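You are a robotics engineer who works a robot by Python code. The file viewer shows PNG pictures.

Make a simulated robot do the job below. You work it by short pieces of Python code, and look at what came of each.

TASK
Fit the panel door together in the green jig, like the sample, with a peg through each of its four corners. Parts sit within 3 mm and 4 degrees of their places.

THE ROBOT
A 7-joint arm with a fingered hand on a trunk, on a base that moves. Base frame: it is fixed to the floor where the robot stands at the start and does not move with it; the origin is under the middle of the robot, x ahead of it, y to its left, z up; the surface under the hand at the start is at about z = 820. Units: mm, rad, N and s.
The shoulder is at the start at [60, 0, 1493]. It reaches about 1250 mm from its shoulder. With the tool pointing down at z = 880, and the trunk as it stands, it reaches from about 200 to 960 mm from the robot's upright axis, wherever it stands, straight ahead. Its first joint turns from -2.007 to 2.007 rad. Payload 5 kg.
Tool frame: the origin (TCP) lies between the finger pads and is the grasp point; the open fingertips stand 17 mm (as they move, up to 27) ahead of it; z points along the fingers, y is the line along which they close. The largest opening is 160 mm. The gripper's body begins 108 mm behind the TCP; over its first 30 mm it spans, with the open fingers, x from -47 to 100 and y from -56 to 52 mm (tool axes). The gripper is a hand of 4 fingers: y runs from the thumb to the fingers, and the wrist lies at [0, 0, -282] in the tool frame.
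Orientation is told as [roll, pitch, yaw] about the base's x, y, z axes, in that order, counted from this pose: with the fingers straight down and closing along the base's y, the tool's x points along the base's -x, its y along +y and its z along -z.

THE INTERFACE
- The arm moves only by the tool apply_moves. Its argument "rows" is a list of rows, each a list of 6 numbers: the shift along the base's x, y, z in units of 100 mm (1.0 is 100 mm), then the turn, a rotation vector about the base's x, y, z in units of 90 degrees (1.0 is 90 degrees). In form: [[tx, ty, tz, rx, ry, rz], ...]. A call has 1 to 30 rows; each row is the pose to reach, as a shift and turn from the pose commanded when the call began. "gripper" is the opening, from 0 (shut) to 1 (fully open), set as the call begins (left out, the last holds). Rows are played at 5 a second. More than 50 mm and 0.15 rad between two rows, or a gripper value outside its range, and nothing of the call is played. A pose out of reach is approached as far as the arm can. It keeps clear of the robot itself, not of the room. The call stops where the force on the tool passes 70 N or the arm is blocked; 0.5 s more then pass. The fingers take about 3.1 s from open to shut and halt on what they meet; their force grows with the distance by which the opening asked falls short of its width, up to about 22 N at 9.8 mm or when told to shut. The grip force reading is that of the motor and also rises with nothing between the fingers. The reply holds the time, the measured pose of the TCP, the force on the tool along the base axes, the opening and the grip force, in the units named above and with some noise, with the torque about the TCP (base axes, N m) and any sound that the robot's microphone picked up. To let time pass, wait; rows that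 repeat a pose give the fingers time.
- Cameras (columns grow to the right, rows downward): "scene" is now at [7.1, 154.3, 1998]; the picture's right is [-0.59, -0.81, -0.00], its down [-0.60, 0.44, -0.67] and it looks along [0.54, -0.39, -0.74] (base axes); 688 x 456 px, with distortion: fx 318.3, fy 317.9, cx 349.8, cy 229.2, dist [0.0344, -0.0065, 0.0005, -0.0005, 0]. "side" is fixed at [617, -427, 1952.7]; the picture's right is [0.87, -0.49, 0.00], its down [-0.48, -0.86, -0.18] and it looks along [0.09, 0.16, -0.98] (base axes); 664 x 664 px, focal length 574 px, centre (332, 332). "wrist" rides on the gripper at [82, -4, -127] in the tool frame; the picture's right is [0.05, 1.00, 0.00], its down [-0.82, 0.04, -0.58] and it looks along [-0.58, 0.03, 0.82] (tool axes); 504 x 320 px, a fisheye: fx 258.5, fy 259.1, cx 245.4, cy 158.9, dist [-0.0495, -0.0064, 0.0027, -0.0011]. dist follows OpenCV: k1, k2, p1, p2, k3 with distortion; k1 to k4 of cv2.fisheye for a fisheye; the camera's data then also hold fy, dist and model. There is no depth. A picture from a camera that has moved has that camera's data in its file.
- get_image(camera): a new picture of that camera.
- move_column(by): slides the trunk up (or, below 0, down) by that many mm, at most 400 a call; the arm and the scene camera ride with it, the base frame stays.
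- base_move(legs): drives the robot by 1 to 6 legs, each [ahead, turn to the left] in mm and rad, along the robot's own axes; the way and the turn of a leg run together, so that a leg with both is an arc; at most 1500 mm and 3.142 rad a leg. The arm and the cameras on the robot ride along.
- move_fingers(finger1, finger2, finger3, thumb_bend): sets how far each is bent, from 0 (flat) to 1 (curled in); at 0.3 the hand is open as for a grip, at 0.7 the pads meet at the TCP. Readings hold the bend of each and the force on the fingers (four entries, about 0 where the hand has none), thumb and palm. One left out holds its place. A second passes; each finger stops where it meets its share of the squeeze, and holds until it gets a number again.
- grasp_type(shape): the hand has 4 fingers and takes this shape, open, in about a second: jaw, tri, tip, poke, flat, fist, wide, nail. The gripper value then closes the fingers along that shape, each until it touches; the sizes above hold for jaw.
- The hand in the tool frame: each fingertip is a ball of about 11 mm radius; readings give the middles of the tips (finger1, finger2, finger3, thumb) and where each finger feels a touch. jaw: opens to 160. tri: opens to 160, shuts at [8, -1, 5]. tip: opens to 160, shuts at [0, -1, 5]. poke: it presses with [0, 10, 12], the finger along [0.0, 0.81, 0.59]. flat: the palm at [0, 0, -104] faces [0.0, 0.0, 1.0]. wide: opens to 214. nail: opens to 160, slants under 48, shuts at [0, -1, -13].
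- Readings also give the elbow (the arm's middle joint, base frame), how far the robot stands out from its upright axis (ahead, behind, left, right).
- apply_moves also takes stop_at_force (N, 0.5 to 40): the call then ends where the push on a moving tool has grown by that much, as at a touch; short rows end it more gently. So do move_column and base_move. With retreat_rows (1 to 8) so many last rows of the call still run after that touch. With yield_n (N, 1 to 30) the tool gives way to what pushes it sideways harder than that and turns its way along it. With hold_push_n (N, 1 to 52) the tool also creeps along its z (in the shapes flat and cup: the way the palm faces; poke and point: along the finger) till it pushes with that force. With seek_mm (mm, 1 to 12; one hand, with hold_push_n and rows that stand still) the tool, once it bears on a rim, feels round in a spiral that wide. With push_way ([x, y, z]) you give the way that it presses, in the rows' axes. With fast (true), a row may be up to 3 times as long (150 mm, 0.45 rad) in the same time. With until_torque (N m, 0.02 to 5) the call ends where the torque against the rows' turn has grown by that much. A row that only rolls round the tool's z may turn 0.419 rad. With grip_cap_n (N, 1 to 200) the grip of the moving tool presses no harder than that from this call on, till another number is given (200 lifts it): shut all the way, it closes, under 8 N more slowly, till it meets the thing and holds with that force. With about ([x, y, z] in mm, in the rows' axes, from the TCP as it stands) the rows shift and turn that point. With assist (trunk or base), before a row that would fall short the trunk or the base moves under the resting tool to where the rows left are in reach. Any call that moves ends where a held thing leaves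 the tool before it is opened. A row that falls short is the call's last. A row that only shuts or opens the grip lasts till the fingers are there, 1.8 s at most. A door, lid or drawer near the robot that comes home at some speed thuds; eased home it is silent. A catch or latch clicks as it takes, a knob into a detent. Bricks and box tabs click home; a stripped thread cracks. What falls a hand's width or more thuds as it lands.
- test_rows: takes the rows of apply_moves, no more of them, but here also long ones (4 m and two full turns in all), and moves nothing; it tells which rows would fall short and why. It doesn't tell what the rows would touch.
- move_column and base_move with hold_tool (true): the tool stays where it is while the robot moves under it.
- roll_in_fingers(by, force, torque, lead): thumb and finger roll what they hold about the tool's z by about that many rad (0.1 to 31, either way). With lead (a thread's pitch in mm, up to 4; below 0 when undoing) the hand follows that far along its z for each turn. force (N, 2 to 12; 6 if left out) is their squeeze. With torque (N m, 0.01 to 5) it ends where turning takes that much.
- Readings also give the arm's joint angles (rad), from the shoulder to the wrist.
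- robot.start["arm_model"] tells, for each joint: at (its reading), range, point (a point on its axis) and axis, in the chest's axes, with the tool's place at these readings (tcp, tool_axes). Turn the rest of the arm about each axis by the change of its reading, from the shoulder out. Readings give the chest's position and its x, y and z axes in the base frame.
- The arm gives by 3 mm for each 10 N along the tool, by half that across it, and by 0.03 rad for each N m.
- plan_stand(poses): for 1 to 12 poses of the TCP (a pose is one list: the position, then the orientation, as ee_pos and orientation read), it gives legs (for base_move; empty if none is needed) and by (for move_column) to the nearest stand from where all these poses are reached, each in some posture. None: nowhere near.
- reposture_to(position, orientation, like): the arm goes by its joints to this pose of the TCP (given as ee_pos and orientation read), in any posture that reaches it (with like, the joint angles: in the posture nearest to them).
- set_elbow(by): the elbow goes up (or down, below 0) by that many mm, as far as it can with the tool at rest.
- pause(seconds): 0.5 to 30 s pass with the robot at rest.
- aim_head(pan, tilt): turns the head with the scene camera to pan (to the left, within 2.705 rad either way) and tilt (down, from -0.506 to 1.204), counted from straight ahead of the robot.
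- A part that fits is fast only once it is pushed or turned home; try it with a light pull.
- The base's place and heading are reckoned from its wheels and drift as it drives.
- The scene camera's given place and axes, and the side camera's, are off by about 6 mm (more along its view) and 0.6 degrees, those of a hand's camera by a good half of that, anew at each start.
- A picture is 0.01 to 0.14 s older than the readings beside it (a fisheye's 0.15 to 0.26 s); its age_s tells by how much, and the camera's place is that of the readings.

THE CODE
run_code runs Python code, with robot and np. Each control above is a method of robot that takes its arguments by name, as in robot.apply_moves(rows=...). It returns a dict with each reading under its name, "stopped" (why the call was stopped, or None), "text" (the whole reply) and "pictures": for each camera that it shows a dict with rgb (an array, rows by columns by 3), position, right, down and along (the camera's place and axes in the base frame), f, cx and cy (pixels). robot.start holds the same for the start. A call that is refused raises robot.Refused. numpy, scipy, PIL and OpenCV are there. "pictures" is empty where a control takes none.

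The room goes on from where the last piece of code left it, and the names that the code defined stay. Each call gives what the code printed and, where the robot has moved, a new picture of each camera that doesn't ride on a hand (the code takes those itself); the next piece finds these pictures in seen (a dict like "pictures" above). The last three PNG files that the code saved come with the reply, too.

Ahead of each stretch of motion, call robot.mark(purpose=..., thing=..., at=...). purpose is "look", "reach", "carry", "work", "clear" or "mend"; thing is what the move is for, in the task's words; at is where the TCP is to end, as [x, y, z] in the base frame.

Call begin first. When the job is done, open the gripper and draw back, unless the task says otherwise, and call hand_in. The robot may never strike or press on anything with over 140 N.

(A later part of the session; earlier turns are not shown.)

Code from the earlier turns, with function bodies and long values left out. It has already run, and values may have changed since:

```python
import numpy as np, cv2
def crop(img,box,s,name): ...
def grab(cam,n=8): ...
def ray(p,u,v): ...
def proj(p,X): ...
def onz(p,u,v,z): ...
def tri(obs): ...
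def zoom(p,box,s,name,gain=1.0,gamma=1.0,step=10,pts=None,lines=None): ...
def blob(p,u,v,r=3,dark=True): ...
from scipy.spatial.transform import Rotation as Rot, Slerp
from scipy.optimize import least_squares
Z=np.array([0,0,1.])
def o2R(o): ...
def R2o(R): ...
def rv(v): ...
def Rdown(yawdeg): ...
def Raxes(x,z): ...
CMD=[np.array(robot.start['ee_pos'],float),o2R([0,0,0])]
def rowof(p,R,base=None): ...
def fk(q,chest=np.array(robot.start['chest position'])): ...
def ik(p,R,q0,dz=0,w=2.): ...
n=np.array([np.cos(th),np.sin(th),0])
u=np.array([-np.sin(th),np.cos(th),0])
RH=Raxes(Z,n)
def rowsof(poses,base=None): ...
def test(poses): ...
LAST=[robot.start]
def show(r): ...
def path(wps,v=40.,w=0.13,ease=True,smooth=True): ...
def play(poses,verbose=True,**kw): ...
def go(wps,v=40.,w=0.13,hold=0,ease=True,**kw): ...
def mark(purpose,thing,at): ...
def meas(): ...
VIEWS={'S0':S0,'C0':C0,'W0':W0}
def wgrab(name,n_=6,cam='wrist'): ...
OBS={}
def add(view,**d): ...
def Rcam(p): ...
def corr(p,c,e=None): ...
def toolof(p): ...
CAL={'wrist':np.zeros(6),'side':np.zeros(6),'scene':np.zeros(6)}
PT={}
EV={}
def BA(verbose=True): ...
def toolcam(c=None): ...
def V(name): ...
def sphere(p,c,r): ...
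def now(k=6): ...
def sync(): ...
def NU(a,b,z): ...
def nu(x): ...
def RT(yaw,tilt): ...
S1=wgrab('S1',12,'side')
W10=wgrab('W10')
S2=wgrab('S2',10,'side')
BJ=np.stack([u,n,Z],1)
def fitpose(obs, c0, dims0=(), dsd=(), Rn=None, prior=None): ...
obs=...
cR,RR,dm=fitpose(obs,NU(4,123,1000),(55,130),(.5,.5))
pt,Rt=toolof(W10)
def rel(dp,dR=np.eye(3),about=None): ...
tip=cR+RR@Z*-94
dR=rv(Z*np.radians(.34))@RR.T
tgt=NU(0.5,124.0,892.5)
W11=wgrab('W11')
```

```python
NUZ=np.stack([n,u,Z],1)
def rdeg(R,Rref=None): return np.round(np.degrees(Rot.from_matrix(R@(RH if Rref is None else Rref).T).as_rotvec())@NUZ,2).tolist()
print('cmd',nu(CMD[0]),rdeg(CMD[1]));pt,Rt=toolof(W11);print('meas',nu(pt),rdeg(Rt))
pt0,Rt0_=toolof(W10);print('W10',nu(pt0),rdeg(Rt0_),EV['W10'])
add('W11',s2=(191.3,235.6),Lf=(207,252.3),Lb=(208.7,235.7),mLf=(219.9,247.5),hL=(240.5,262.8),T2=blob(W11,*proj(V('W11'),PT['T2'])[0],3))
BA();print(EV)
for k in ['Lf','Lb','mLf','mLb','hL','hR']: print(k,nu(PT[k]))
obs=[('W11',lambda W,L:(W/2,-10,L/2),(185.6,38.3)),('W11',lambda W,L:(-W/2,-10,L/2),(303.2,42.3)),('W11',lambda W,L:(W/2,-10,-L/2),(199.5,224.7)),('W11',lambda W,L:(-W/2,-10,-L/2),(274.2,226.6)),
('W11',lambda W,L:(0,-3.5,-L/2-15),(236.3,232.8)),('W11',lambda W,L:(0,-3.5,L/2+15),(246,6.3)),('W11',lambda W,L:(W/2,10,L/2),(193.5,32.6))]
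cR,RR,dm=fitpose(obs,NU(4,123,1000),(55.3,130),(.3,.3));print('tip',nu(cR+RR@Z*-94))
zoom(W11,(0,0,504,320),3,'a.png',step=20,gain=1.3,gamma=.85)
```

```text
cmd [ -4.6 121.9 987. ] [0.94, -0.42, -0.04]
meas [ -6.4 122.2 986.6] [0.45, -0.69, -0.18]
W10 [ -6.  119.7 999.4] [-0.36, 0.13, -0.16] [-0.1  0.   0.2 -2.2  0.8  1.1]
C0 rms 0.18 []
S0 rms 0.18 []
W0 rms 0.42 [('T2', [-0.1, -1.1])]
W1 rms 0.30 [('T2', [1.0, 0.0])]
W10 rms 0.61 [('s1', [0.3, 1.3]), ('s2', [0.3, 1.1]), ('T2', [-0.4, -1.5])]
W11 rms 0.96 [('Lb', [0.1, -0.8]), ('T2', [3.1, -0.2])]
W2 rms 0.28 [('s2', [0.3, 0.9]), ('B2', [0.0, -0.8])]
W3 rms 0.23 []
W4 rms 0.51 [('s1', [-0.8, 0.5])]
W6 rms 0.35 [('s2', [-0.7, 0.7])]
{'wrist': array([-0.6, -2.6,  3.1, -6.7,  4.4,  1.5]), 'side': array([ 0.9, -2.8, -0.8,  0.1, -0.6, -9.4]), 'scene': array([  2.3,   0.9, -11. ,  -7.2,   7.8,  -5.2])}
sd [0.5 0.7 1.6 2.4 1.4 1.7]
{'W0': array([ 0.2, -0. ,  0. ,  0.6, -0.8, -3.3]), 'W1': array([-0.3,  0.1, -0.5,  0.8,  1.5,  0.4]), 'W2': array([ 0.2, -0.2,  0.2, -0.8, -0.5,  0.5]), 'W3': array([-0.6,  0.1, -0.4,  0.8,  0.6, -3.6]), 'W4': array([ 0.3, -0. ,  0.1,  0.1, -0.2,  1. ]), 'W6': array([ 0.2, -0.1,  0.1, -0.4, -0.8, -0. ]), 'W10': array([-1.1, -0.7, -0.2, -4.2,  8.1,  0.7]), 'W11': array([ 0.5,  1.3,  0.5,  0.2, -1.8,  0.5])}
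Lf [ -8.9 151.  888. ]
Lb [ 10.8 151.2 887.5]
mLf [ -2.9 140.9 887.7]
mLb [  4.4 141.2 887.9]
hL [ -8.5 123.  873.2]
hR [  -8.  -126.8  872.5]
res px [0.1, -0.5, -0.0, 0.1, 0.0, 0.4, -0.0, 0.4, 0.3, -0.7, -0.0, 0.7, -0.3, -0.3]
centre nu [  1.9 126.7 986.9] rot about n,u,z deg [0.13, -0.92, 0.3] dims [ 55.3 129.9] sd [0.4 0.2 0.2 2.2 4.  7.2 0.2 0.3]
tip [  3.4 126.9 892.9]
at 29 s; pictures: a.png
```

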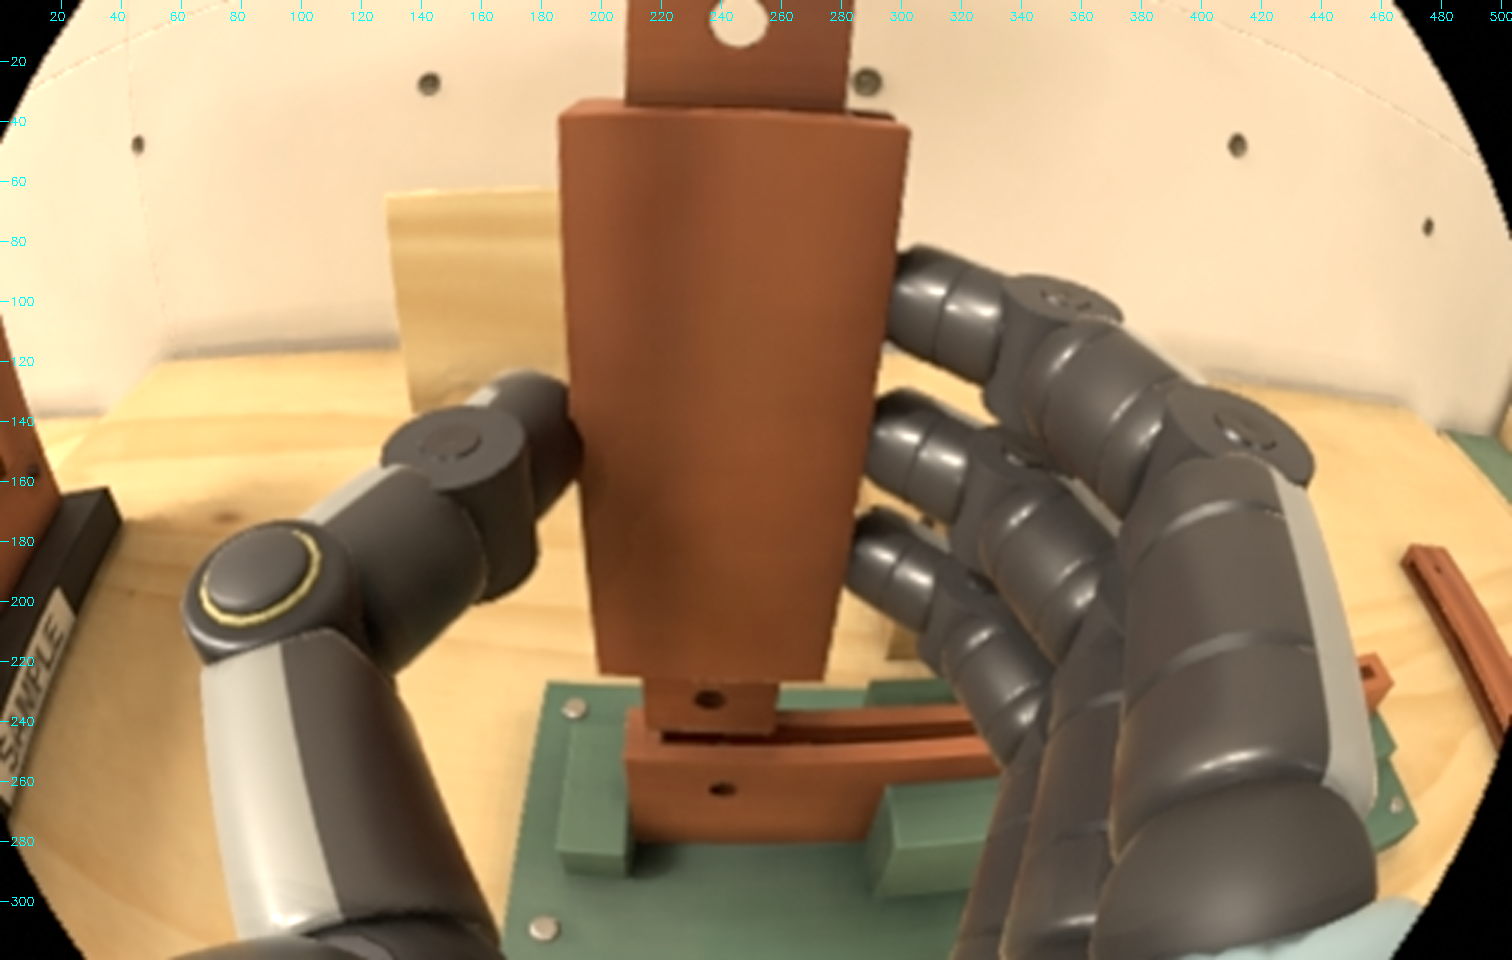

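```python
def feats(p): return [blob(p,*uv,r) for uv,r in [((46,48),4),((143,27.5),5),((412,48),5),((475.7,75.5),4),((240.5,262.8),7)]]
print(feats(W11),W11['age_s'])
a=wgrab('tmp');print(feats(a),a['age_s'],nu(toolof(a)[0]),rdeg(toolof(a)[1]))
r=robot.pause(seconds=0.5);LAST[0]=r;show(r)
a=wgrab('tmp');print(feats(a),a['age_s'],nu(toolof(a)[0]),rdeg(toolof(a)[1]))
for i in range(6):
    g=robot.get_image(camera='wrist');p=g['pictures']['wrist'];print(g['taken'],p['age_s'],nu(toolof(p)[0]),rdeg(toolof(p)[1]))
```

```text
[(45.57, 47.69), (142.68, 27.35), (411.98, 47.85), (475.64, 75.22), (240.17, 262.71)] 0.181
[(45.58, 47.69), (142.68, 27.35), (411.98, 47.85), (475.64, 75.22), (240.16, 262.7)] 0.181 [ -6.4 122.2 986.6] [0.45, -0.69, -0.18]
t 29.1 stop None pos [641.3, -128.7, 987.8] ori [-2.425, 1.558, 0.292] F [-0.3, 0.1, -0.2] T [-0.03, 0.03, -0.01] w 51.7 gf 22.3
  q [0.75, 1.808, 0.454, 1.976, -0.449, -2.007, 0.904] ff [6.6, 6.8, 6.4, 0.0, 19.9, 0.0] chest [-0.2, -0.1, 1490.7]
   ['mean force: [-0.26, -0.3, -0.34]', 'touch: [[29.9, 23.6, 5.3], [0.1, 24.0, 4.7], [-30.2, 24.0, 4.6], [-0.3, -31.8, 2.7]]']
[(45.23, 47.67), (142.16, 27.32), (411.67, 47.42), (475.35, 74.88), (239.83, 262.45)] 0.19 [ -6.4 122.7 986.7] [0.43, -0.67, -0.19]
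 0.19 [ -6.4 122.7 986.7] [0.43, -0.67, -0.19]
 0.19 [ -6.4 122.7 986.7] [0.43, -0.67, -0.19]
 0.19 [ -6.4 122.7 986.7] [0.43, -0.67, -0.19]
 0.19 [ -6.4 122.7 986.7] [0.43, -0.67, -0.19]
 0.19 [ -6.4 122.7 986.7] [0.43, -0.67, -0.19]
 0.19 [ -6.4 122.7 986.7] [0.43, -0.67, -0.19]
at 29 s; pictures: scene, side
```

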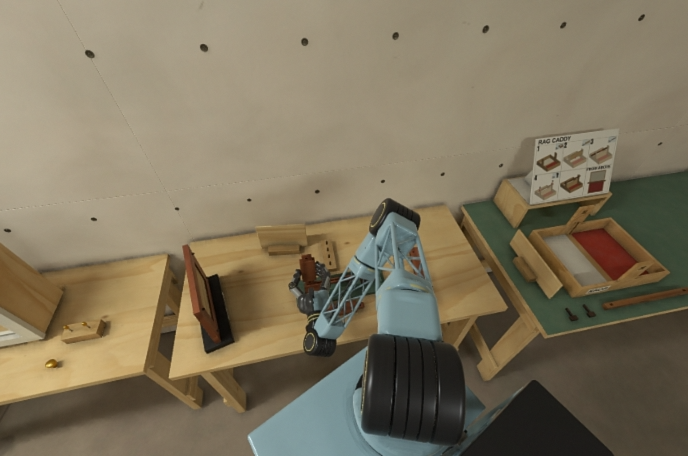

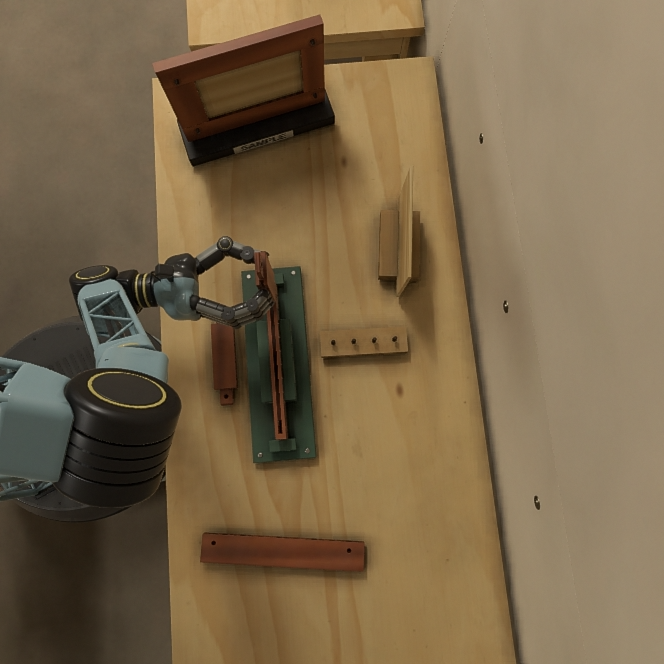

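```python
VIEWS['W12']=VIEWS.pop('tmp');W12=VIEWS['W12']
SIG={'W1':(2,6),'W2':(2,6),'W3':(2,4),'W4':(.7,1.5),'W6':(3,10),'W10':(3,25),'W11':(.7,2)}
import inspect
def BA(verbose=True):
    names=sorted({k for v,k in OBS if sum(1 for vv,kk in OBS if kk==k)>=2})
    vs=sorted({v for v,k in OBS if VIEWS[v]['cam']=='wrist'})
    x0=[CAL['wrist'],CAL['side'],CAL['scene']]+[EV.get(v,np.zeros(6)) for v in vs]
    x0+=[tri([(corr(VIEWS[v],CAL[VIEWS[v]['cam']]),*uv) for (v,kk),uv in OBS.items() if kk==k])[0] for k in names]
    x0=np.concatenate(x0);nv=len(vs);SG=np.array([np.repeat(SIG.get(v,(.25,.6)),3) for v in vs])
    allv=sorted({v for v,k in OBS});by={v:[(names.index(k),uv) for (vv,k),uv in OBS.items() if vv==v and k in names] for v in allv}
    def f(x,rep=False):
        c=dict(wrist=x[:6],side=x[6:12],scene=x[12:18]);E=x[18:18+6*nv].reshape(-1,6);P=x[18+6*nv:].reshape(-1,3)
        r=[c['wrist']/np.array([2.5,2.5,3.5,5,5,5]),c['side']/np.array([5,5,8,9,9,9]),c['scene']/np.array([5,5,8,9,9,9]),(E/SG).ravel()]
        for v in allv:
            if not by[v]: continue
            p=VIEWS[v];q=corr(p,c[p['cam']],E[vs.index(v)] if v in vs else None)
            d=proj(q,P[[i for i,_ in by[v]]])-np.array([uv for _,uv in by[v]])
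            r.append(d.ravel()/.35)
            if rep: print(v,'rms %.2f'%np.sqrt((d**2).mean()),[(names[i],np.round(dd,1).tolist()) for (i,_),dd in zip(by[v],d) if np.abs(dd).max()>.7])
        for k,z in ZK.items():
            if k in names: r.append([(P[names.index(k)][2]-z[0])/z[1]])
        return np.concatenate(r)
    s=least_squares(f,x0,loss='soft_l1',f_scale=2.);x=s.x
    CAL.update(wrist=x[:6],side=x[6:12],scene=x[12:18])
    for i,v in enumerate(vs): EV[v]=x[18+6*i:24+6*i]
    for i,k in enumerate(names): PT[k]=x[18+6*nv+3*i:21+6*nv+3*i]
    if verbose:
        f(x,True);print(CAL);print('sd',np.sqrt(np.diag(np.linalg.inv(s.jac.T@s.jac)))[:6])
ZK={'A1':(833.5,.8),'A2':(833.5,.8),'B1':(833.5,.8),'B2':(833.5,.8),'T1':(840,1),'T2':(840,1)}
for k in [k for k in OBS if k[0]=='W11']: del OBS[k]
o=np.array([-.35,-.25])
add('W12',s2=tuple(o+(191.3,235.6)),Lf=tuple(o+(207,252.3)),Lb=tuple(o+(208.7,235.7)),mLf=tuple(o+(219.9,247.5)),hL=tuple(o+(240.5,262.8)),T2=blob(W12,479,189.5,3),s1=blob(W12,181,309.3,7,False),s4=blob(W12,465.5,268,4,False))
add('W5',B2=(240.6,228.3))
add('W7',Bb1=(246,6.2),Bb2=(236.2,231.6));add('S1',Bb1=blob(S1,239.2,226.2,4),Bb2=blob(S1,313.5,204.2,4));ZK.update(Bb1=(833.5,.8),Bb2=(833.5,.8))
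del OBS[('W5','B2')]
for v in ['W7','W8','W5']:
    for k in ['s1','s2']:
        uv=proj(V(v),PT[k])[0]
        if uv[1]>9: OBS[(v,k)]=blob(VIEWS[v],*uv,7,False);print(v,k,uv,OBS[(v,k)])
BA();print({k:v for k,v in EV.items()})
for k in ['Lf','Lb','Rf','Rb','mLf','mLb','mRf','mRb','hL','hR','s1','s2','s3','s4','A1','A2','T1','T2']: print(k,nu(PT[k]))
obsB=lambda v:[(v,lambda W,L:(W/2,-10,L/2),(185.6,38.3)),(v,lambda W,L:(-W/2,-10,L/2),(303.2,42.3)),(v,lambda W,L:(W/2,-10,-L/2),(199.5,224.7)),(v,lambda W,L:(-W/2,-10,-L/2),(274.2,226.6)),
(v,lambda W,L:(0,-3.5,-L/2-15),(236.3,232.8)),(v,lambda W,L:(0,-3.5,L/2+15),(246,6.3)),(v,lambda W,L:(W/2,10,L/2),(193.5,32.6))]
cR,RR,dm=fitpose(obsB('W12'),NU(4,123,1000),(55.3,130),(.3,.3));print('tip',nu(cR+RR@Z*-94))
pt,Rt=toolof(W12);print('in hand',Rt.T@(cR-pt),rdeg(Rt))
```

```text
W7 s1 [55.1 11.7] (56.79, 11.66)
W7 s2 [ 56.6 142.4] (57.0, 143.75)
W8 s1 [56.7 12.9] (56.95, 11.72)
W8 s2 [ 58.4 144.1] (57.76, 145.06)
W5 s2 [ 40.5 131.2] (39.43, 133.66)
C0 rms 0.17 []
S0 rms 0.20 []
S1 rms 0.17 []
W0 rms 0.15 []
W1 rms 0.18 []
W10 rms 0.16 []
W12 rms 12.56 [('Lb', [0.2, -0.9]), ('T2', [0.3, 1.1]), ('s4', [-22.6, -44.8])]
W2 rms 0.29 [('s2', [0.4, 1.4])]
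W3 rms 0.21 []
W4 rms 0.14 []
W5 rms 0.49 []
W6 rms 0.32 []
W7 rms 0.22 []
W8 rms 0.29 []
{'wrist': array([-0.3, -0.9,  2.8,  1.7,  2. ,  9.5]), 'side': array([-0.8, -0.7, -4.6,  0.7,  0.2, -3.3]), 'scene': array([  1.5,   1.2, -18.8,  -6.2,   9.8,  -3.2])}
sd [0.4 0.6 0.8 2.5 1.4 1.7]
{'W0': array([-0. ,  0.1,  0.1,  0.3,  0. ,  0. ]), 'W1': array([-1.3,  0.7, -0.5, -7.1,  0.9,  7.4]), 'W2': array([-0.1,  0.1,  2.4, -3.2,  0.5,  3.6]), 'W3': array([-0. ,  0.2, -0.3, -1.2, -3. , -5.9]), 'W4': array([ 0.8,  0.2,  0.6,  0.2, -0.7,  0.6]), 'W6': array([ 0.5,  1.6,  0.8, -8.4, -6.6, -4.8]), 'W10': array([  0.5,   0.4,   5.8, -14.2,  32.9,   6.5]), 'W11': array([ 0.5,  1.3,  0.5,  0.2, -1.8,  0.5]), 'W12': array([ 0. , -0. , -0. ,  0.2, -0.1,  0.2]), 'W5': array([-0.2,  0.2, -0.3,  0.4,  0.2, -0.1]), 'W7': array([-0.2, -0.3,  0.2, -0.3,  0.2, -0.1]), 'W8': array([ 0.3, -0.1, -0.1,  0. , -0.2,  0.2])}
Lf [ -9.4 150.8 888.7]
Lb [ 10.3 151.  888.3]
Rf [  -9.4 -150.6  888.8]
Rb [  10.3 -150.9  887.6]
mLf [ -3.4 140.7 888.5]
mLb [  3.9 140.9 888.6]
mRf [  -3.9 -141.4  887.9]
mRb [   3.6 -141.   889. ]
hL [ -9.2 122.8 873.9]
hR [ -10.  -128.3  874.1]
s1 [-45.7 177.5 839.2]
s2 [ 45.3 177.4 841.1]
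s3 [ -45.8 -176.1  840.4]
s4 [  43.6 -176.1  839.9]
A1 [-105.6  101.9  833.1]
A2 [-105.4  -59.   833.3]
T1 [-141.1 -327.8  840.1]
T2 [ 106.7 -363.1  839.9]
res px [0.1, -0.5, -0.0, 0.1, 0.0, 0.4, -0.0, 0.4, 0.3, -0.7, -0.0, 0.7, -0.3, -0.3]
centre nu [  1.4 125.8 986.1] rot about n,u,z deg [0.52, -1.3, 0.14] dims [ 55.3 129.9] sd [0.4 0.2 0.2 2.2 4.  7.2 0.2 0.3]
tip [  3.5 126.6 892.1]
in hand [-0.7 -3.1  7.7] [0.43, -0.67, -0.19]
at 29 s; pictures: none, as the robot has not moved
```

```python
OBS[('W12','s3')]=OBS.pop(('W12','s4'));BA(False)
for k in ['Lf','Lb','Rf','Rb','mLf','mLb','mRf','mRb','hL','hR']: print(k,nu(PT[k]))
def now(k=1):
    return toolof(robot.get_image(camera='wrist')['pictures']['wrist'])
def rnuz(a,b,c): return rv(np.radians(n*a+u*b+Z*c))
tip=NU(3.2,126.6,892.1)
r=go([rel(NU(0.3,122.8,891.3)-tip,rnuz(-.45,.75,0),tip)],v=6,hold=2)
W13=wgrab('W13');zoom(W13,(160,200,300,305),10,'a.png',gain=1.8,gamma=.8)
pt,Rt=toolof(W13);print(nu(pt),rdeg(Rt),'tip',nu(pt+Rt@[-94.7,-3.1,8.4]))
```

```text
Lf [ -9.1 150.9 888.2]
Lb [ 10.5 151.1 887.8]
Rf [  -8.4 -150.   888.3]
Rb [  11.2 -150.2  887.3]
mLf [ -3.2 140.8 888. ]
mLb [  4.1 141.1 888.2]
mRf [  -3.  -140.8  887.5]
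mRb [   4.6 -140.3  888.6]
hL [ -8.9 122.9 873.3]
hR [  -9.1 -127.7  873.8]
t 30.0 stop None pos [639.1, -131.0, 984.8] ori [-0.675, 1.565, 2.045] F [0.5, 0.8, -0.9] T [0.03, 0.03, -0.01] w 51.8 gf 22.6
  q [0.771, 1.81, 0.457, 1.986, -0.459, -1.991, 0.885] ff [6.6, 6.9, 6.7, 0.0, 20.5, 0.0] chest [-0.2, -0.3, 1490.7]
   ['mean force: [-0.29, 0.48, 0.24]', 'touch: [[29.8, 24.5, 5.2], [0.0, 24.0, 5.0], [-30.1, 23.9, 5.3], [0.6, -31.6, 2.8]]', "joints allow a turn about the tool's z of: [0.0, -3.84]"]
[ -8.3 119.2 984.4] [0.18, 0.19, -0.1] tip [ -0.2 122.5 889.7]
at 30 s; pictures: scene, side, a.png
```

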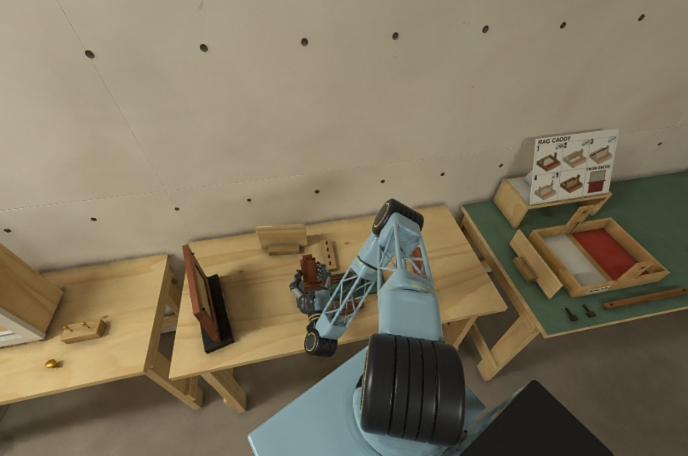

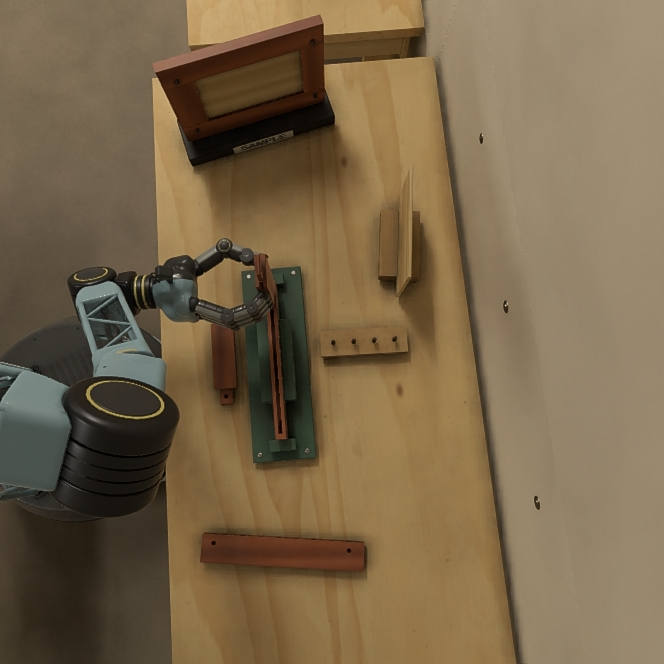

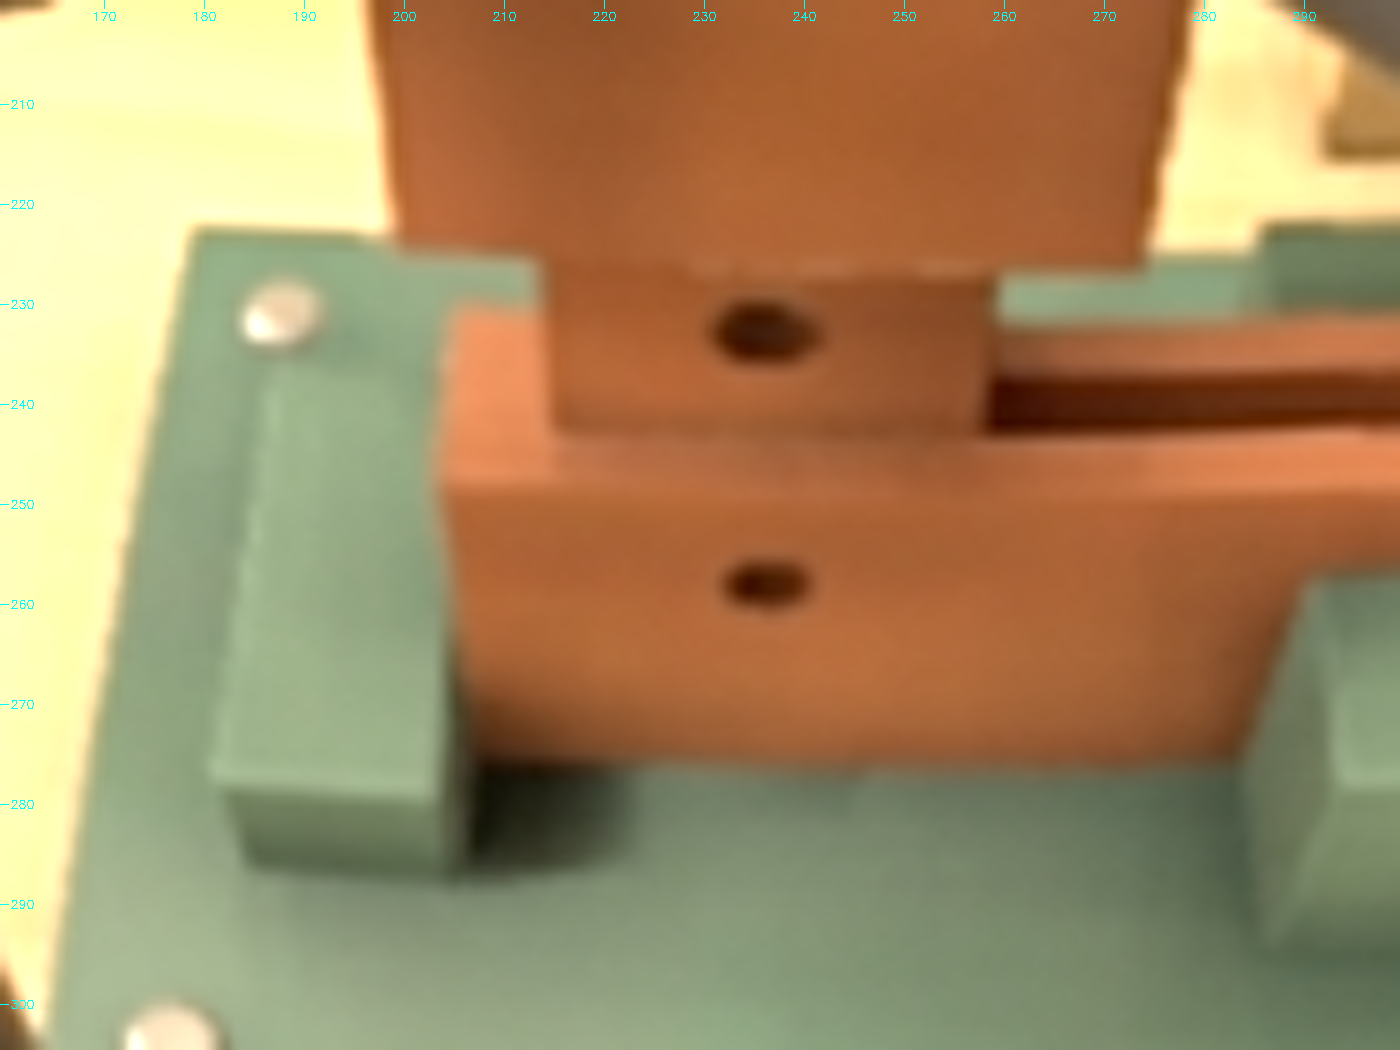

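```python
p,R=CMD[0].copy(),CMD[1]
mark('work','wide rail',now()[0]-Z*31)
ps=[(p+n*.6-u*.2-Z*d,R) for d in [0.5,2,4,6,9,12,16,20,24,28,31,33,35]]
r=play(ps,stop_at_force=7)
W14=wgrab('W14');zoom(W14,(160,180,320,305),8,'a.png',gain=1.8,gamma=.8)
pt,Rt=toolof(W14);print(nu(pt),rdeg(Rt),'tip',nu(pt+Rt@[-94.7,-3.1,8.4]))
```

```text
t 33.4 stop stopped in row 13: the force on the tool changed by as much as was asked; the commanded pose now lies on the row's line, as far along as the tool got pos [638.5, -130.2, 953.4] ori [-0.798, 1.568, 1.92] F [0.0, -0.2, 2.9] T [-0.08, -0.02, 0.02] w 51.8 gf 21.8
  q [0.693, 1.829, 0.405, 1.913, -0.386, -2.009, 0.984] ff [6.8, 6.9, 7.1, 0.0, 20.6, 0.0] chest [-0.4, -0.0, 1490.5]
   ['touch: [[29.9, 24.3, 5.7], [-0.1, 24.0, 5.0], [-30.4, 24.0, 4.2], [-0.8, -32.6, 2.6]]', "joints allow a turn about the tool's z of: [0.0, -4.014]", "stopped in row 13: the force on the tool changed by as much as was asked; the commanded pose now lies on the row's line, as far along as the tool got"]
[ -5.8 119.1 954.3] [0.04, 0.14, -0.25] tip [  2.4 122.2 859.6]
at 33 s; pictures: scene, side, a.png
```

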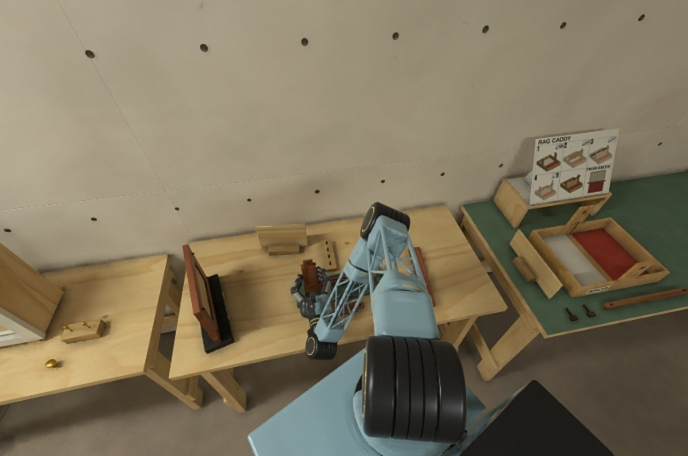

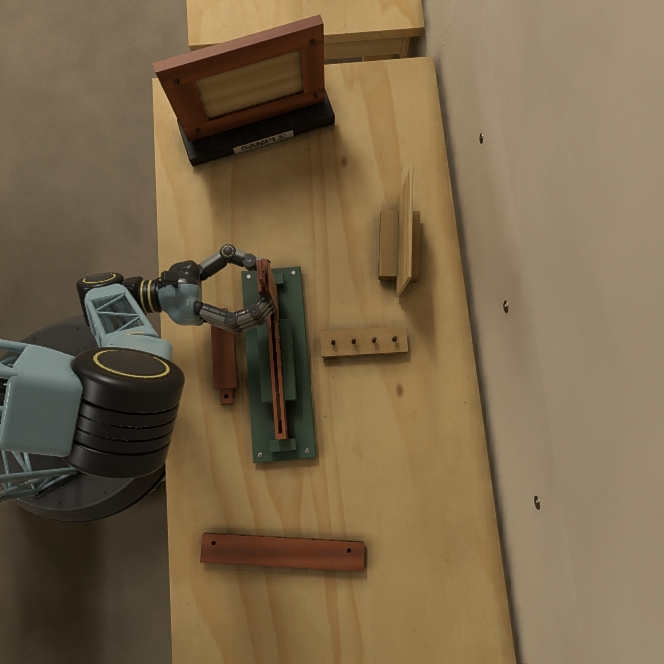

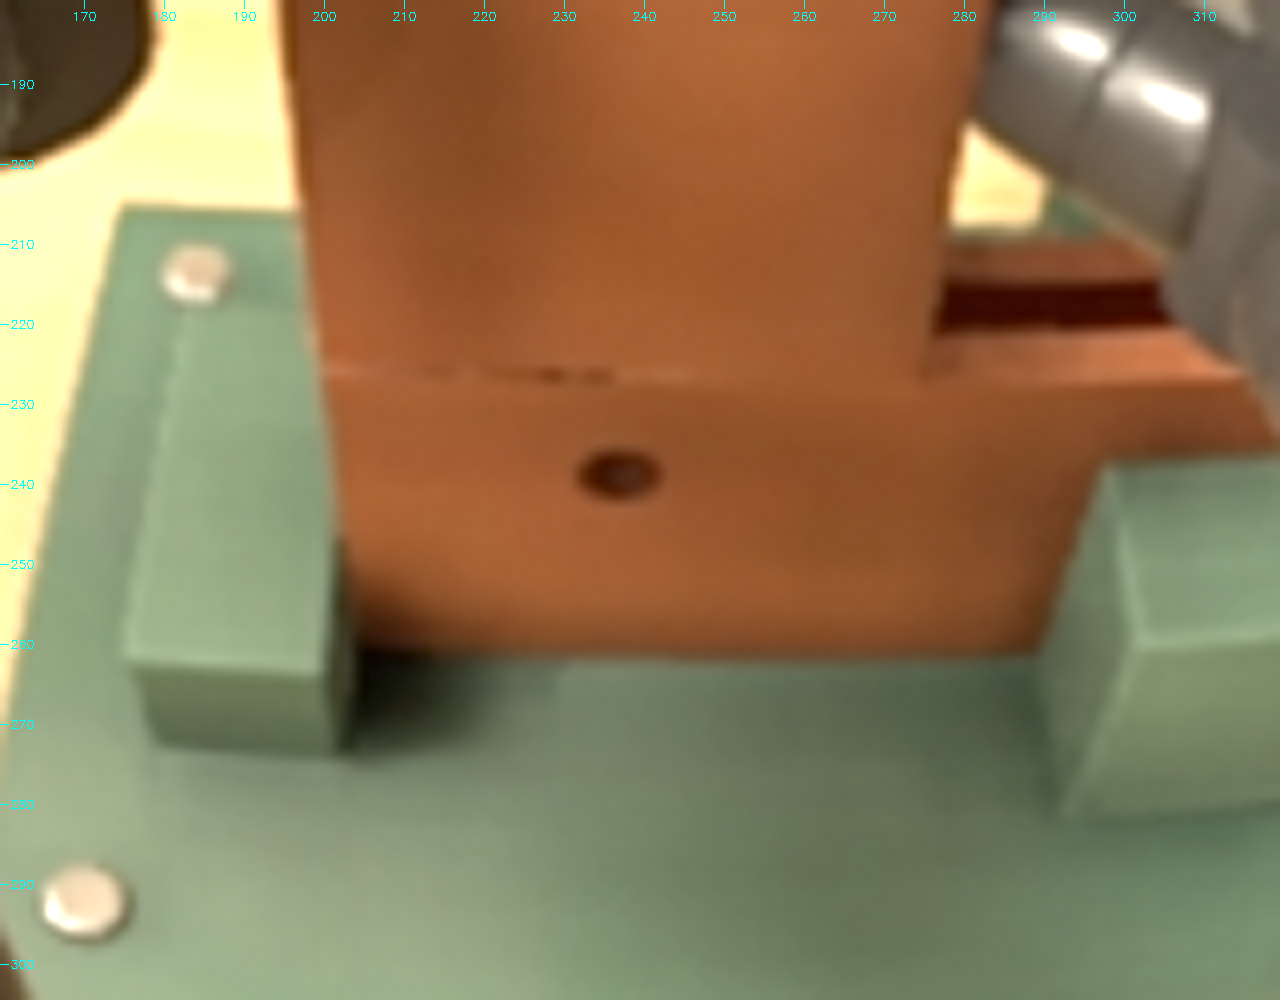

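```python
w2=V('W2')
print('plate',[nu(onz(w2,*uv,838)) for uv in [(311,91),(44,36.5),(180,53.6)]])
print('A corners',[nu(onz(w2,*uv,840)) for uv in [(245.6,10.5),(234.3,46.5),(128,25.3)]],nu(PT['A1']),nu(PT['A2']))
CMD[0],CMD[1]=now()
p=CMD[0].copy();R=CMD[1]
RA=RT(-294,0)
wps=[(p-n*45+Z*3,RT(-204,84)),(NU(-100,90,960),RT(-228,55)),(NU(-116,35,935),RT(-275,15)),(NU(-113,21.5,885),RA)]
test(path(wps)[::2])
mark('clear','wide rail',p-n*45)
r=play([(p,R)]*2+[(p-n*8,R),(p-n*25+Z,RT(-204,88))],gripper=0.52)
mark('reach','narrow rail',NU(-118,21.5,839))
r=go(wps[:2],v=35,w=.13,ease=False,verbose=False)
r=go(wps[2:],v=35,w=.13,hold=2,gripper=0.36)
print(r['fingertips'])
W15=wgrab('W15');zoom(W15,(0,0,504,320),3,'a.png',step=20,gain=1.3,gamma=.85)
```

```text
plate [array([-59.5, 189.4, 838. ]), array([ -58.4, -188.5,  838. ]), array([-59.2,  28.3, 838. ])]
A corners [array([-126.9,   85.9,  840. ]), array([-83.1,  86.3, 840. ]), array([-82.9, -43.1, 840. ])] [-105.   101.9  833.1] [-104.4  -58.6  833.4]
every row is in reach
t 35.5 stop None pos [637.0, -131.1, 954.6] ori [-0.709, 1.566, 2.012] F [0.3, -0.1, -0.1] T [-0.03, 0.01, -0.02] w 82.9 gf 0.0
  q [0.693, 1.829, 0.403, 1.916, -0.387, -2.011, 0.984] ff [0.0, 0.1, 0.1, 0.0, 0.0, 0.0] chest [-0.4, -0.2, 1490.6]
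   ["out of reach, approached as far as the arm can: row 3 (row 3: the arm would meet the robot's body; short by 6.0 mm and 0.0 rad)", "joints allow a turn about the tool's z of: [0.0, -4.014]"]
t 40.4 stop None pos [521.2, -184.8, 884.3] ori [0.005, 0.029, 1.149] F [-1.3, -0.3, -0.7] T [0.0, -0.04, -0.02] w 57.6 gf 0.1
  q [1.318, 1.785, 1.007, 1.986, 1.11, -1.197, 1.251] ff [0.0, 0.0, 0.0, 0.1, 0.1, 0.0] chest [-0.2, -0.6, 1492.4]
   ['mean force: [-0.19, 0.21, -0.51]', "joints allow a turn about the tool's z of: [0.698, -6.283]"]
[[29.7, 38.3, 6.0], [0.1, 39.2, 7.2], [-29.8, 39.4, 5.9], [0.5, -42.1, 4.0]]
at 40 s; pictures: scene, side, a.png
```

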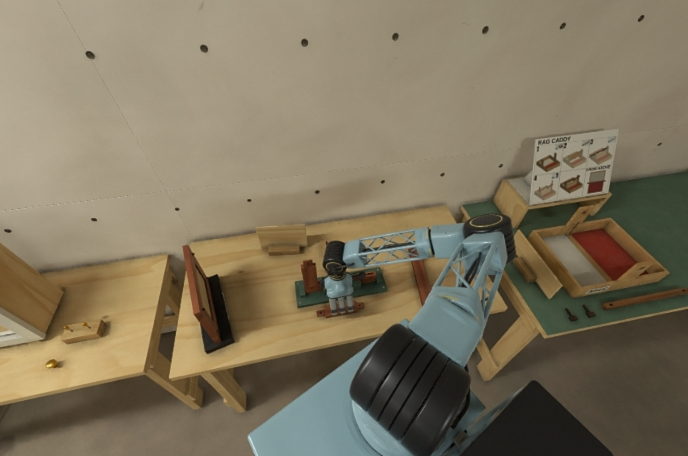

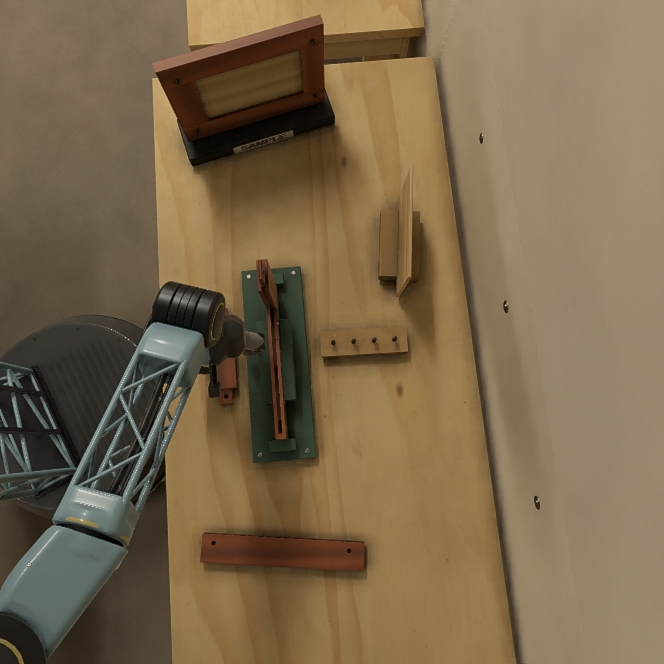

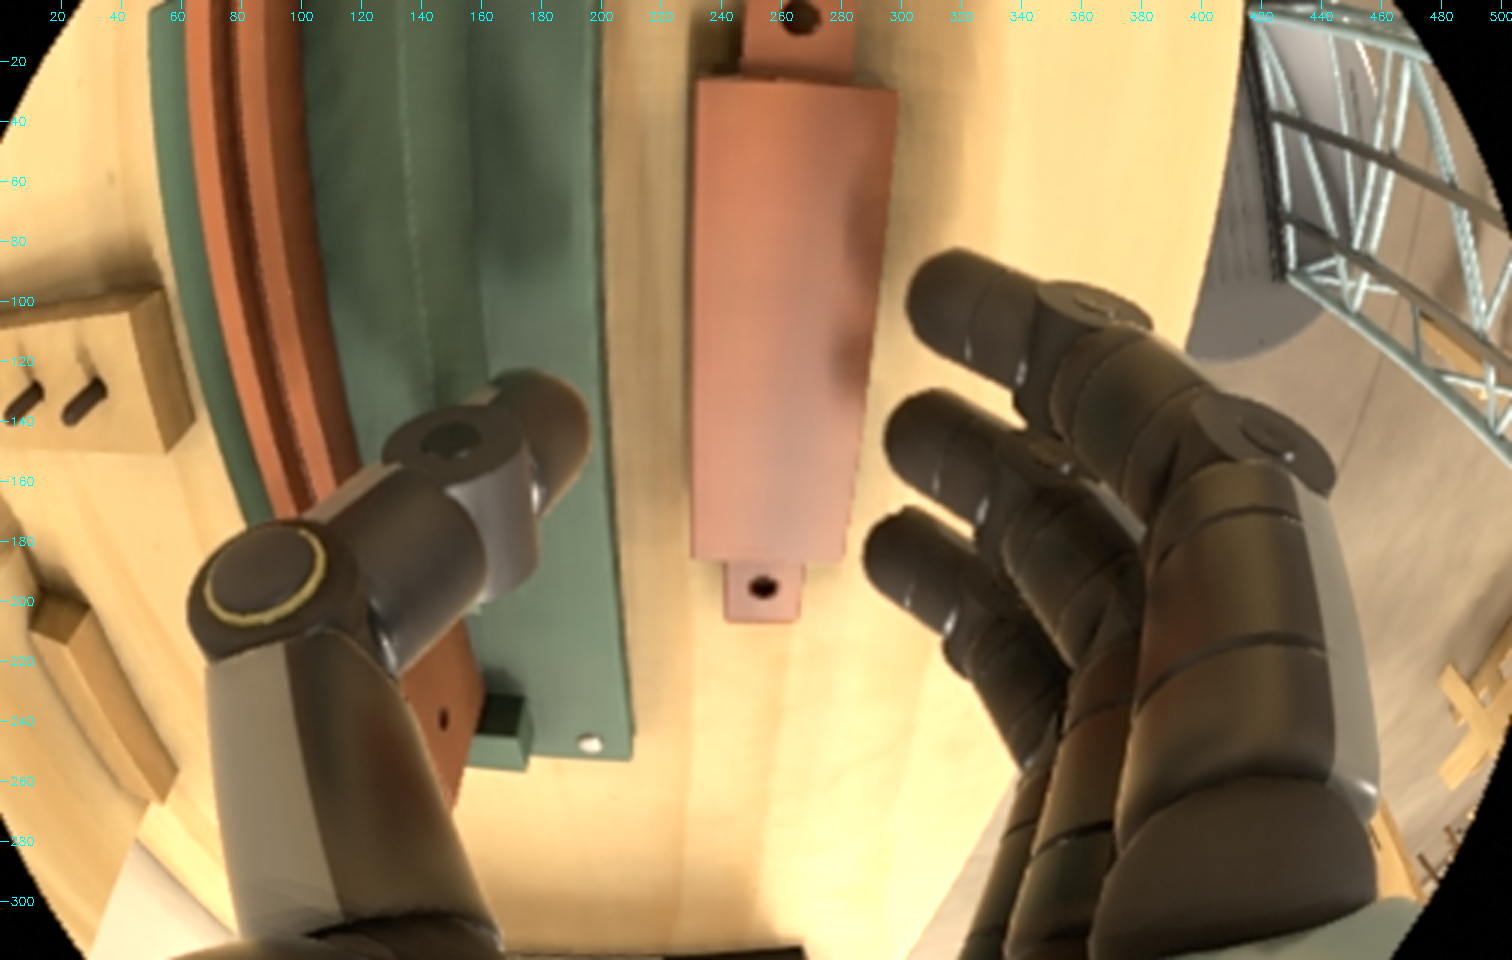

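```python
def play(poses,verbose=True,**kw):
    r=None
    while poses:
        k=len(poses) if len(poses)<=30 else (len(poses)+1)//2 if len(poses)<=60 else 30
        ch,poses=poses[:k],poses[k:]
        r=robot.apply_moves(rows=rowsof(ch),**kw);LAST[0]=r
        if r['stopped'] or 'out of reach' in r['text']:
            CMD[0],CMD[1]=now()
            if not r['stopped']: show(r);raise RuntimeError('row fell short')
            break
        CMD[0],CMD[1]=np.array(ch[-1][0],float),ch[-1][1]
    if verbose: show(r)
    return r
CMD[0],CMD[1]=now();print(nu(CMD[0]),rdeg(CMD[1],RA))
add('W15',A1=blob(W15,254,195,7),s1=blob(W15,196.3,247.7,6,False),hL=blob(W15,147.7,239.3,5))
OBS[('W15','A2')]=(267,6)
BA()
w=V('W15')
cA=[nu(onz(w,*uv,840)) for uv in [(232,26.5),(299,30.5),(230.3,186),(281,186.7)]];print(np.array(cA))
print('plate',[nu(onz(w,*uv,838)) for uv in [(198,40),(199,100),(210,252.5)]])
for k in ['Lf','Lb','Rf','Rb','mLf','mLb','mRf','mRb','hL','hR','A1','A2']: print(k,nu(PT[k]))
test([(NU(-120,21,900),RA),(NU(-110,-20,980),RT(-270,20)),(NU(-50,-100,1010),RT(-225,60)),(NU(-8,-131,1000),RH),(NU(-8,-131,954),RH),(NU(-40,-131,960),RT(-204,84))])
zoom(W15,(180,0,320,270),5,'a.png',gain=1.2,gamma=.9)
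```

```text
[-91.6  23.2 883.1] [-1.62, 0.41, -0.11]
C0 rms 0.16 []
S0 rms 0.21 []
S1 rms 0.16 []
W0 rms 0.12 []
W1 rms 0.18 []
W10 rms 0.16 []
W12 rms 0.29 [('Lb', [0.1, -0.9])]
W15 rms 0.62 [('s1', [0.1, -1.7])]
W2 rms 0.28 [('s2', [0.4, 1.2])]
W3 rms 0.21 []
W4 rms 0.17 []
W5 rms 0.40 []
W6 rms 0.37 [('s1', [0.3, -0.9])]
W7 rms 0.27 [('s1', [-0.7, 0.1])]
W8 rms 0.28 []
{'wrist': array([-0.6, -0.8,  3.5,  1.1,  2.9, 11.7]), 'side': array([-0.5, -3.3, -2.5, -0.8,  0.4, -4.9]), 'scene': array([  0.7,   1.5, -15.1,  -6.2,   9.6,  -3.7])}
sd [0.4 0.5 0.5 2.1 1.2 1.4]
[[ -81.6  -42.6  840. ]
 [-124.9  -43.   840. ]
 [ -82.5   85.4  840. ]
 [-125.8   85.2  840. ]]
plate [array([-59.5, -33.3, 838. ]), array([-59.5,  10.1, 838. ]), array([-59.5, 186.1, 838. ])]
Lf [ -8.9 151.3 888.3]
Lb [ 10.6 151.4 888. ]
Rf [  -8.1 -149.4  887.8]
Rb [  11.5 -149.7  886.7]
mLf [ -3.1 141.2 888.2]
mLb [  4.2 141.4 888.3]
mRf [  -2.6 -140.2  886.9]
mRb [   5.  -139.8  887.9]
hL [ -9.  123.3 873.7]
hR [  -8.7 -127.2  873.2]
A1 [-104.3  102.4  832.6]
A2 [-103.9  -57.9  833.1]
every row is in reach
at 40 s; pictures: scene, side, a.png
```

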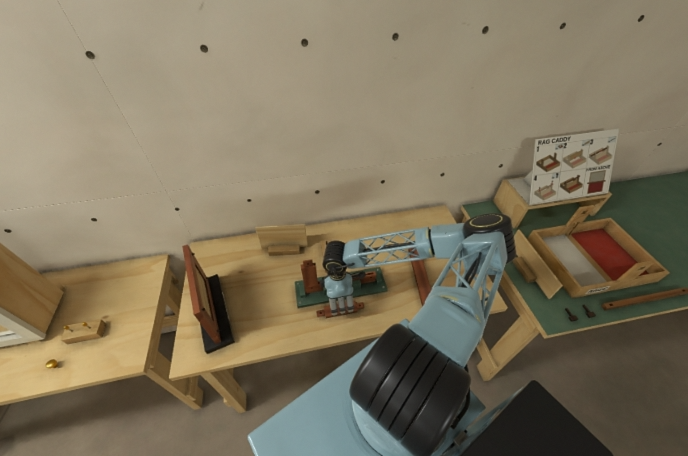

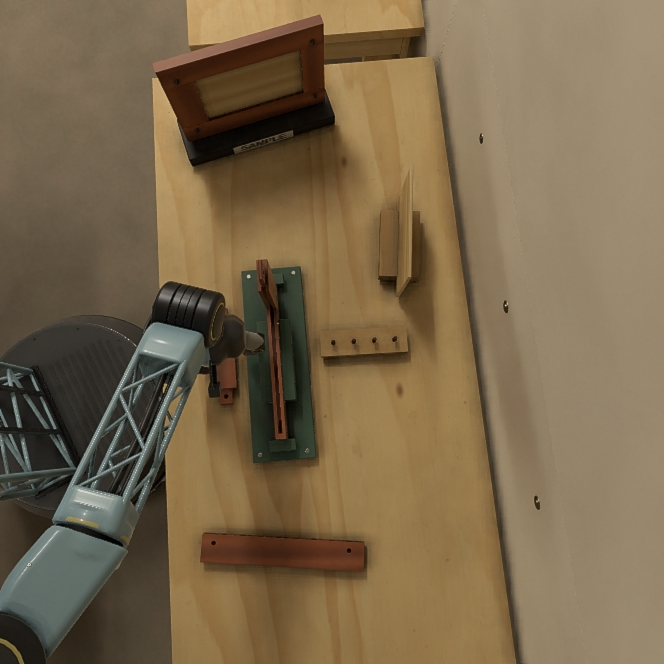

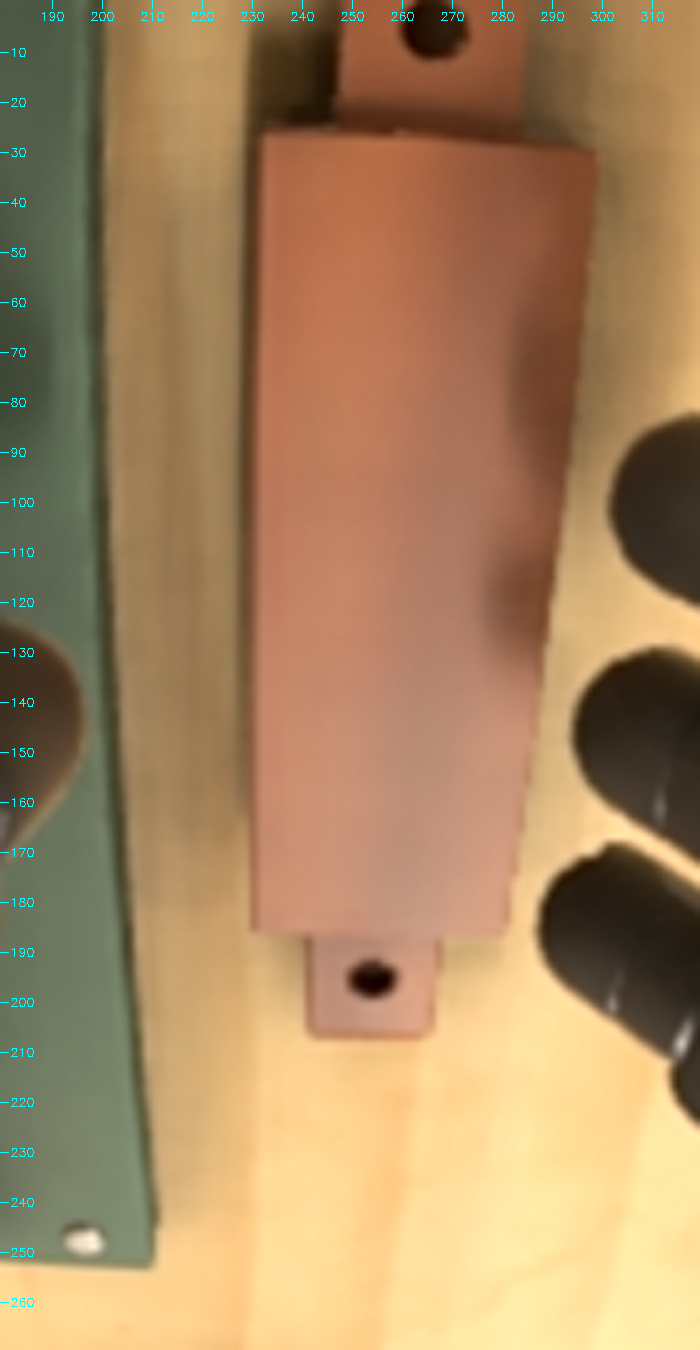

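```python
RA=RT(-293.7,0)
mark('reach','narrow rail',NU(-120,21.5,839))
r=go([(NU(-112.3,21.5,862),RA),(NU(-112.3,21.5,854),RA)],v=14,hold=1)
pt,Rt=now();print(nu(pt),rdeg(Rt,RA))
e=NU(-112.3,21.5,854)-pt
r=play([(NU(-112.3,21.5,851)+e,RA),(NU(-113,21.5,848.5)+e,RA),(NU(-117,21.5,848)+e,RA),(NU(-123,21.5,848)+e,RA),(NU(-128,21.5,848)+e,RA),(NU(-128,21.5,848)+e,RA)],stop_at_force=8)
pt,Rt=now();print(nu(pt),rdeg(Rt,RA),r['fingertips'])
W16=wgrab('W16');zoom(W16,(100,0,400,270),4,'a.png',step=20,gain=1.3,gamma=.85)
```

```text
t 41.6 stop None pos [502.3, -179.7, 853.9] ori [-0.007, 0.001, 1.153] F [0.5, 0.5, 0.6] T [0.0, 0.02, 0.0] w 57.6 gf 0.0
  q [1.353, 1.82, 0.955, 1.997, 1.04, -1.15, 1.26] ff [0.1, 0.0, 0.1, 0.0, 0.1, 0.0] chest [-0.0, -0.2, 1490.4]
   ["joints allow a turn about the tool's z of: [0.349, -6.283]"]
[-111.    20.   855.6] [-0.1, -0.39, -0.2]
t 43.2 stop None pos [487.8, -170.4, 846.6] ori [-0.009, 0.001, 1.153] F [0.4, 0.4, -0.4] T [0.02, 0.0, -0.02] w 57.6 gf 0.0
  q [1.361, 1.829, 0.929, 2.023, 1.004, -1.148, 1.292] ff [0.0, 0.0, 0.0, 0.0, 0.3, 0.0] chest [-0.1, -0.2, 1490.5]
   ["joints allow a turn about the tool's z of: [0.349, -6.283]"]
[-128.8   22.5  847. ] [-0.09, -0.47, -0.22] [[29.7, 38.3, 6.0], [0.1, 39.2, 7.2], [-29.8, 39.4, 5.9], [0.5, -42.1, 4.0]]
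at 43 s; pictures: scene, side, a.png
```

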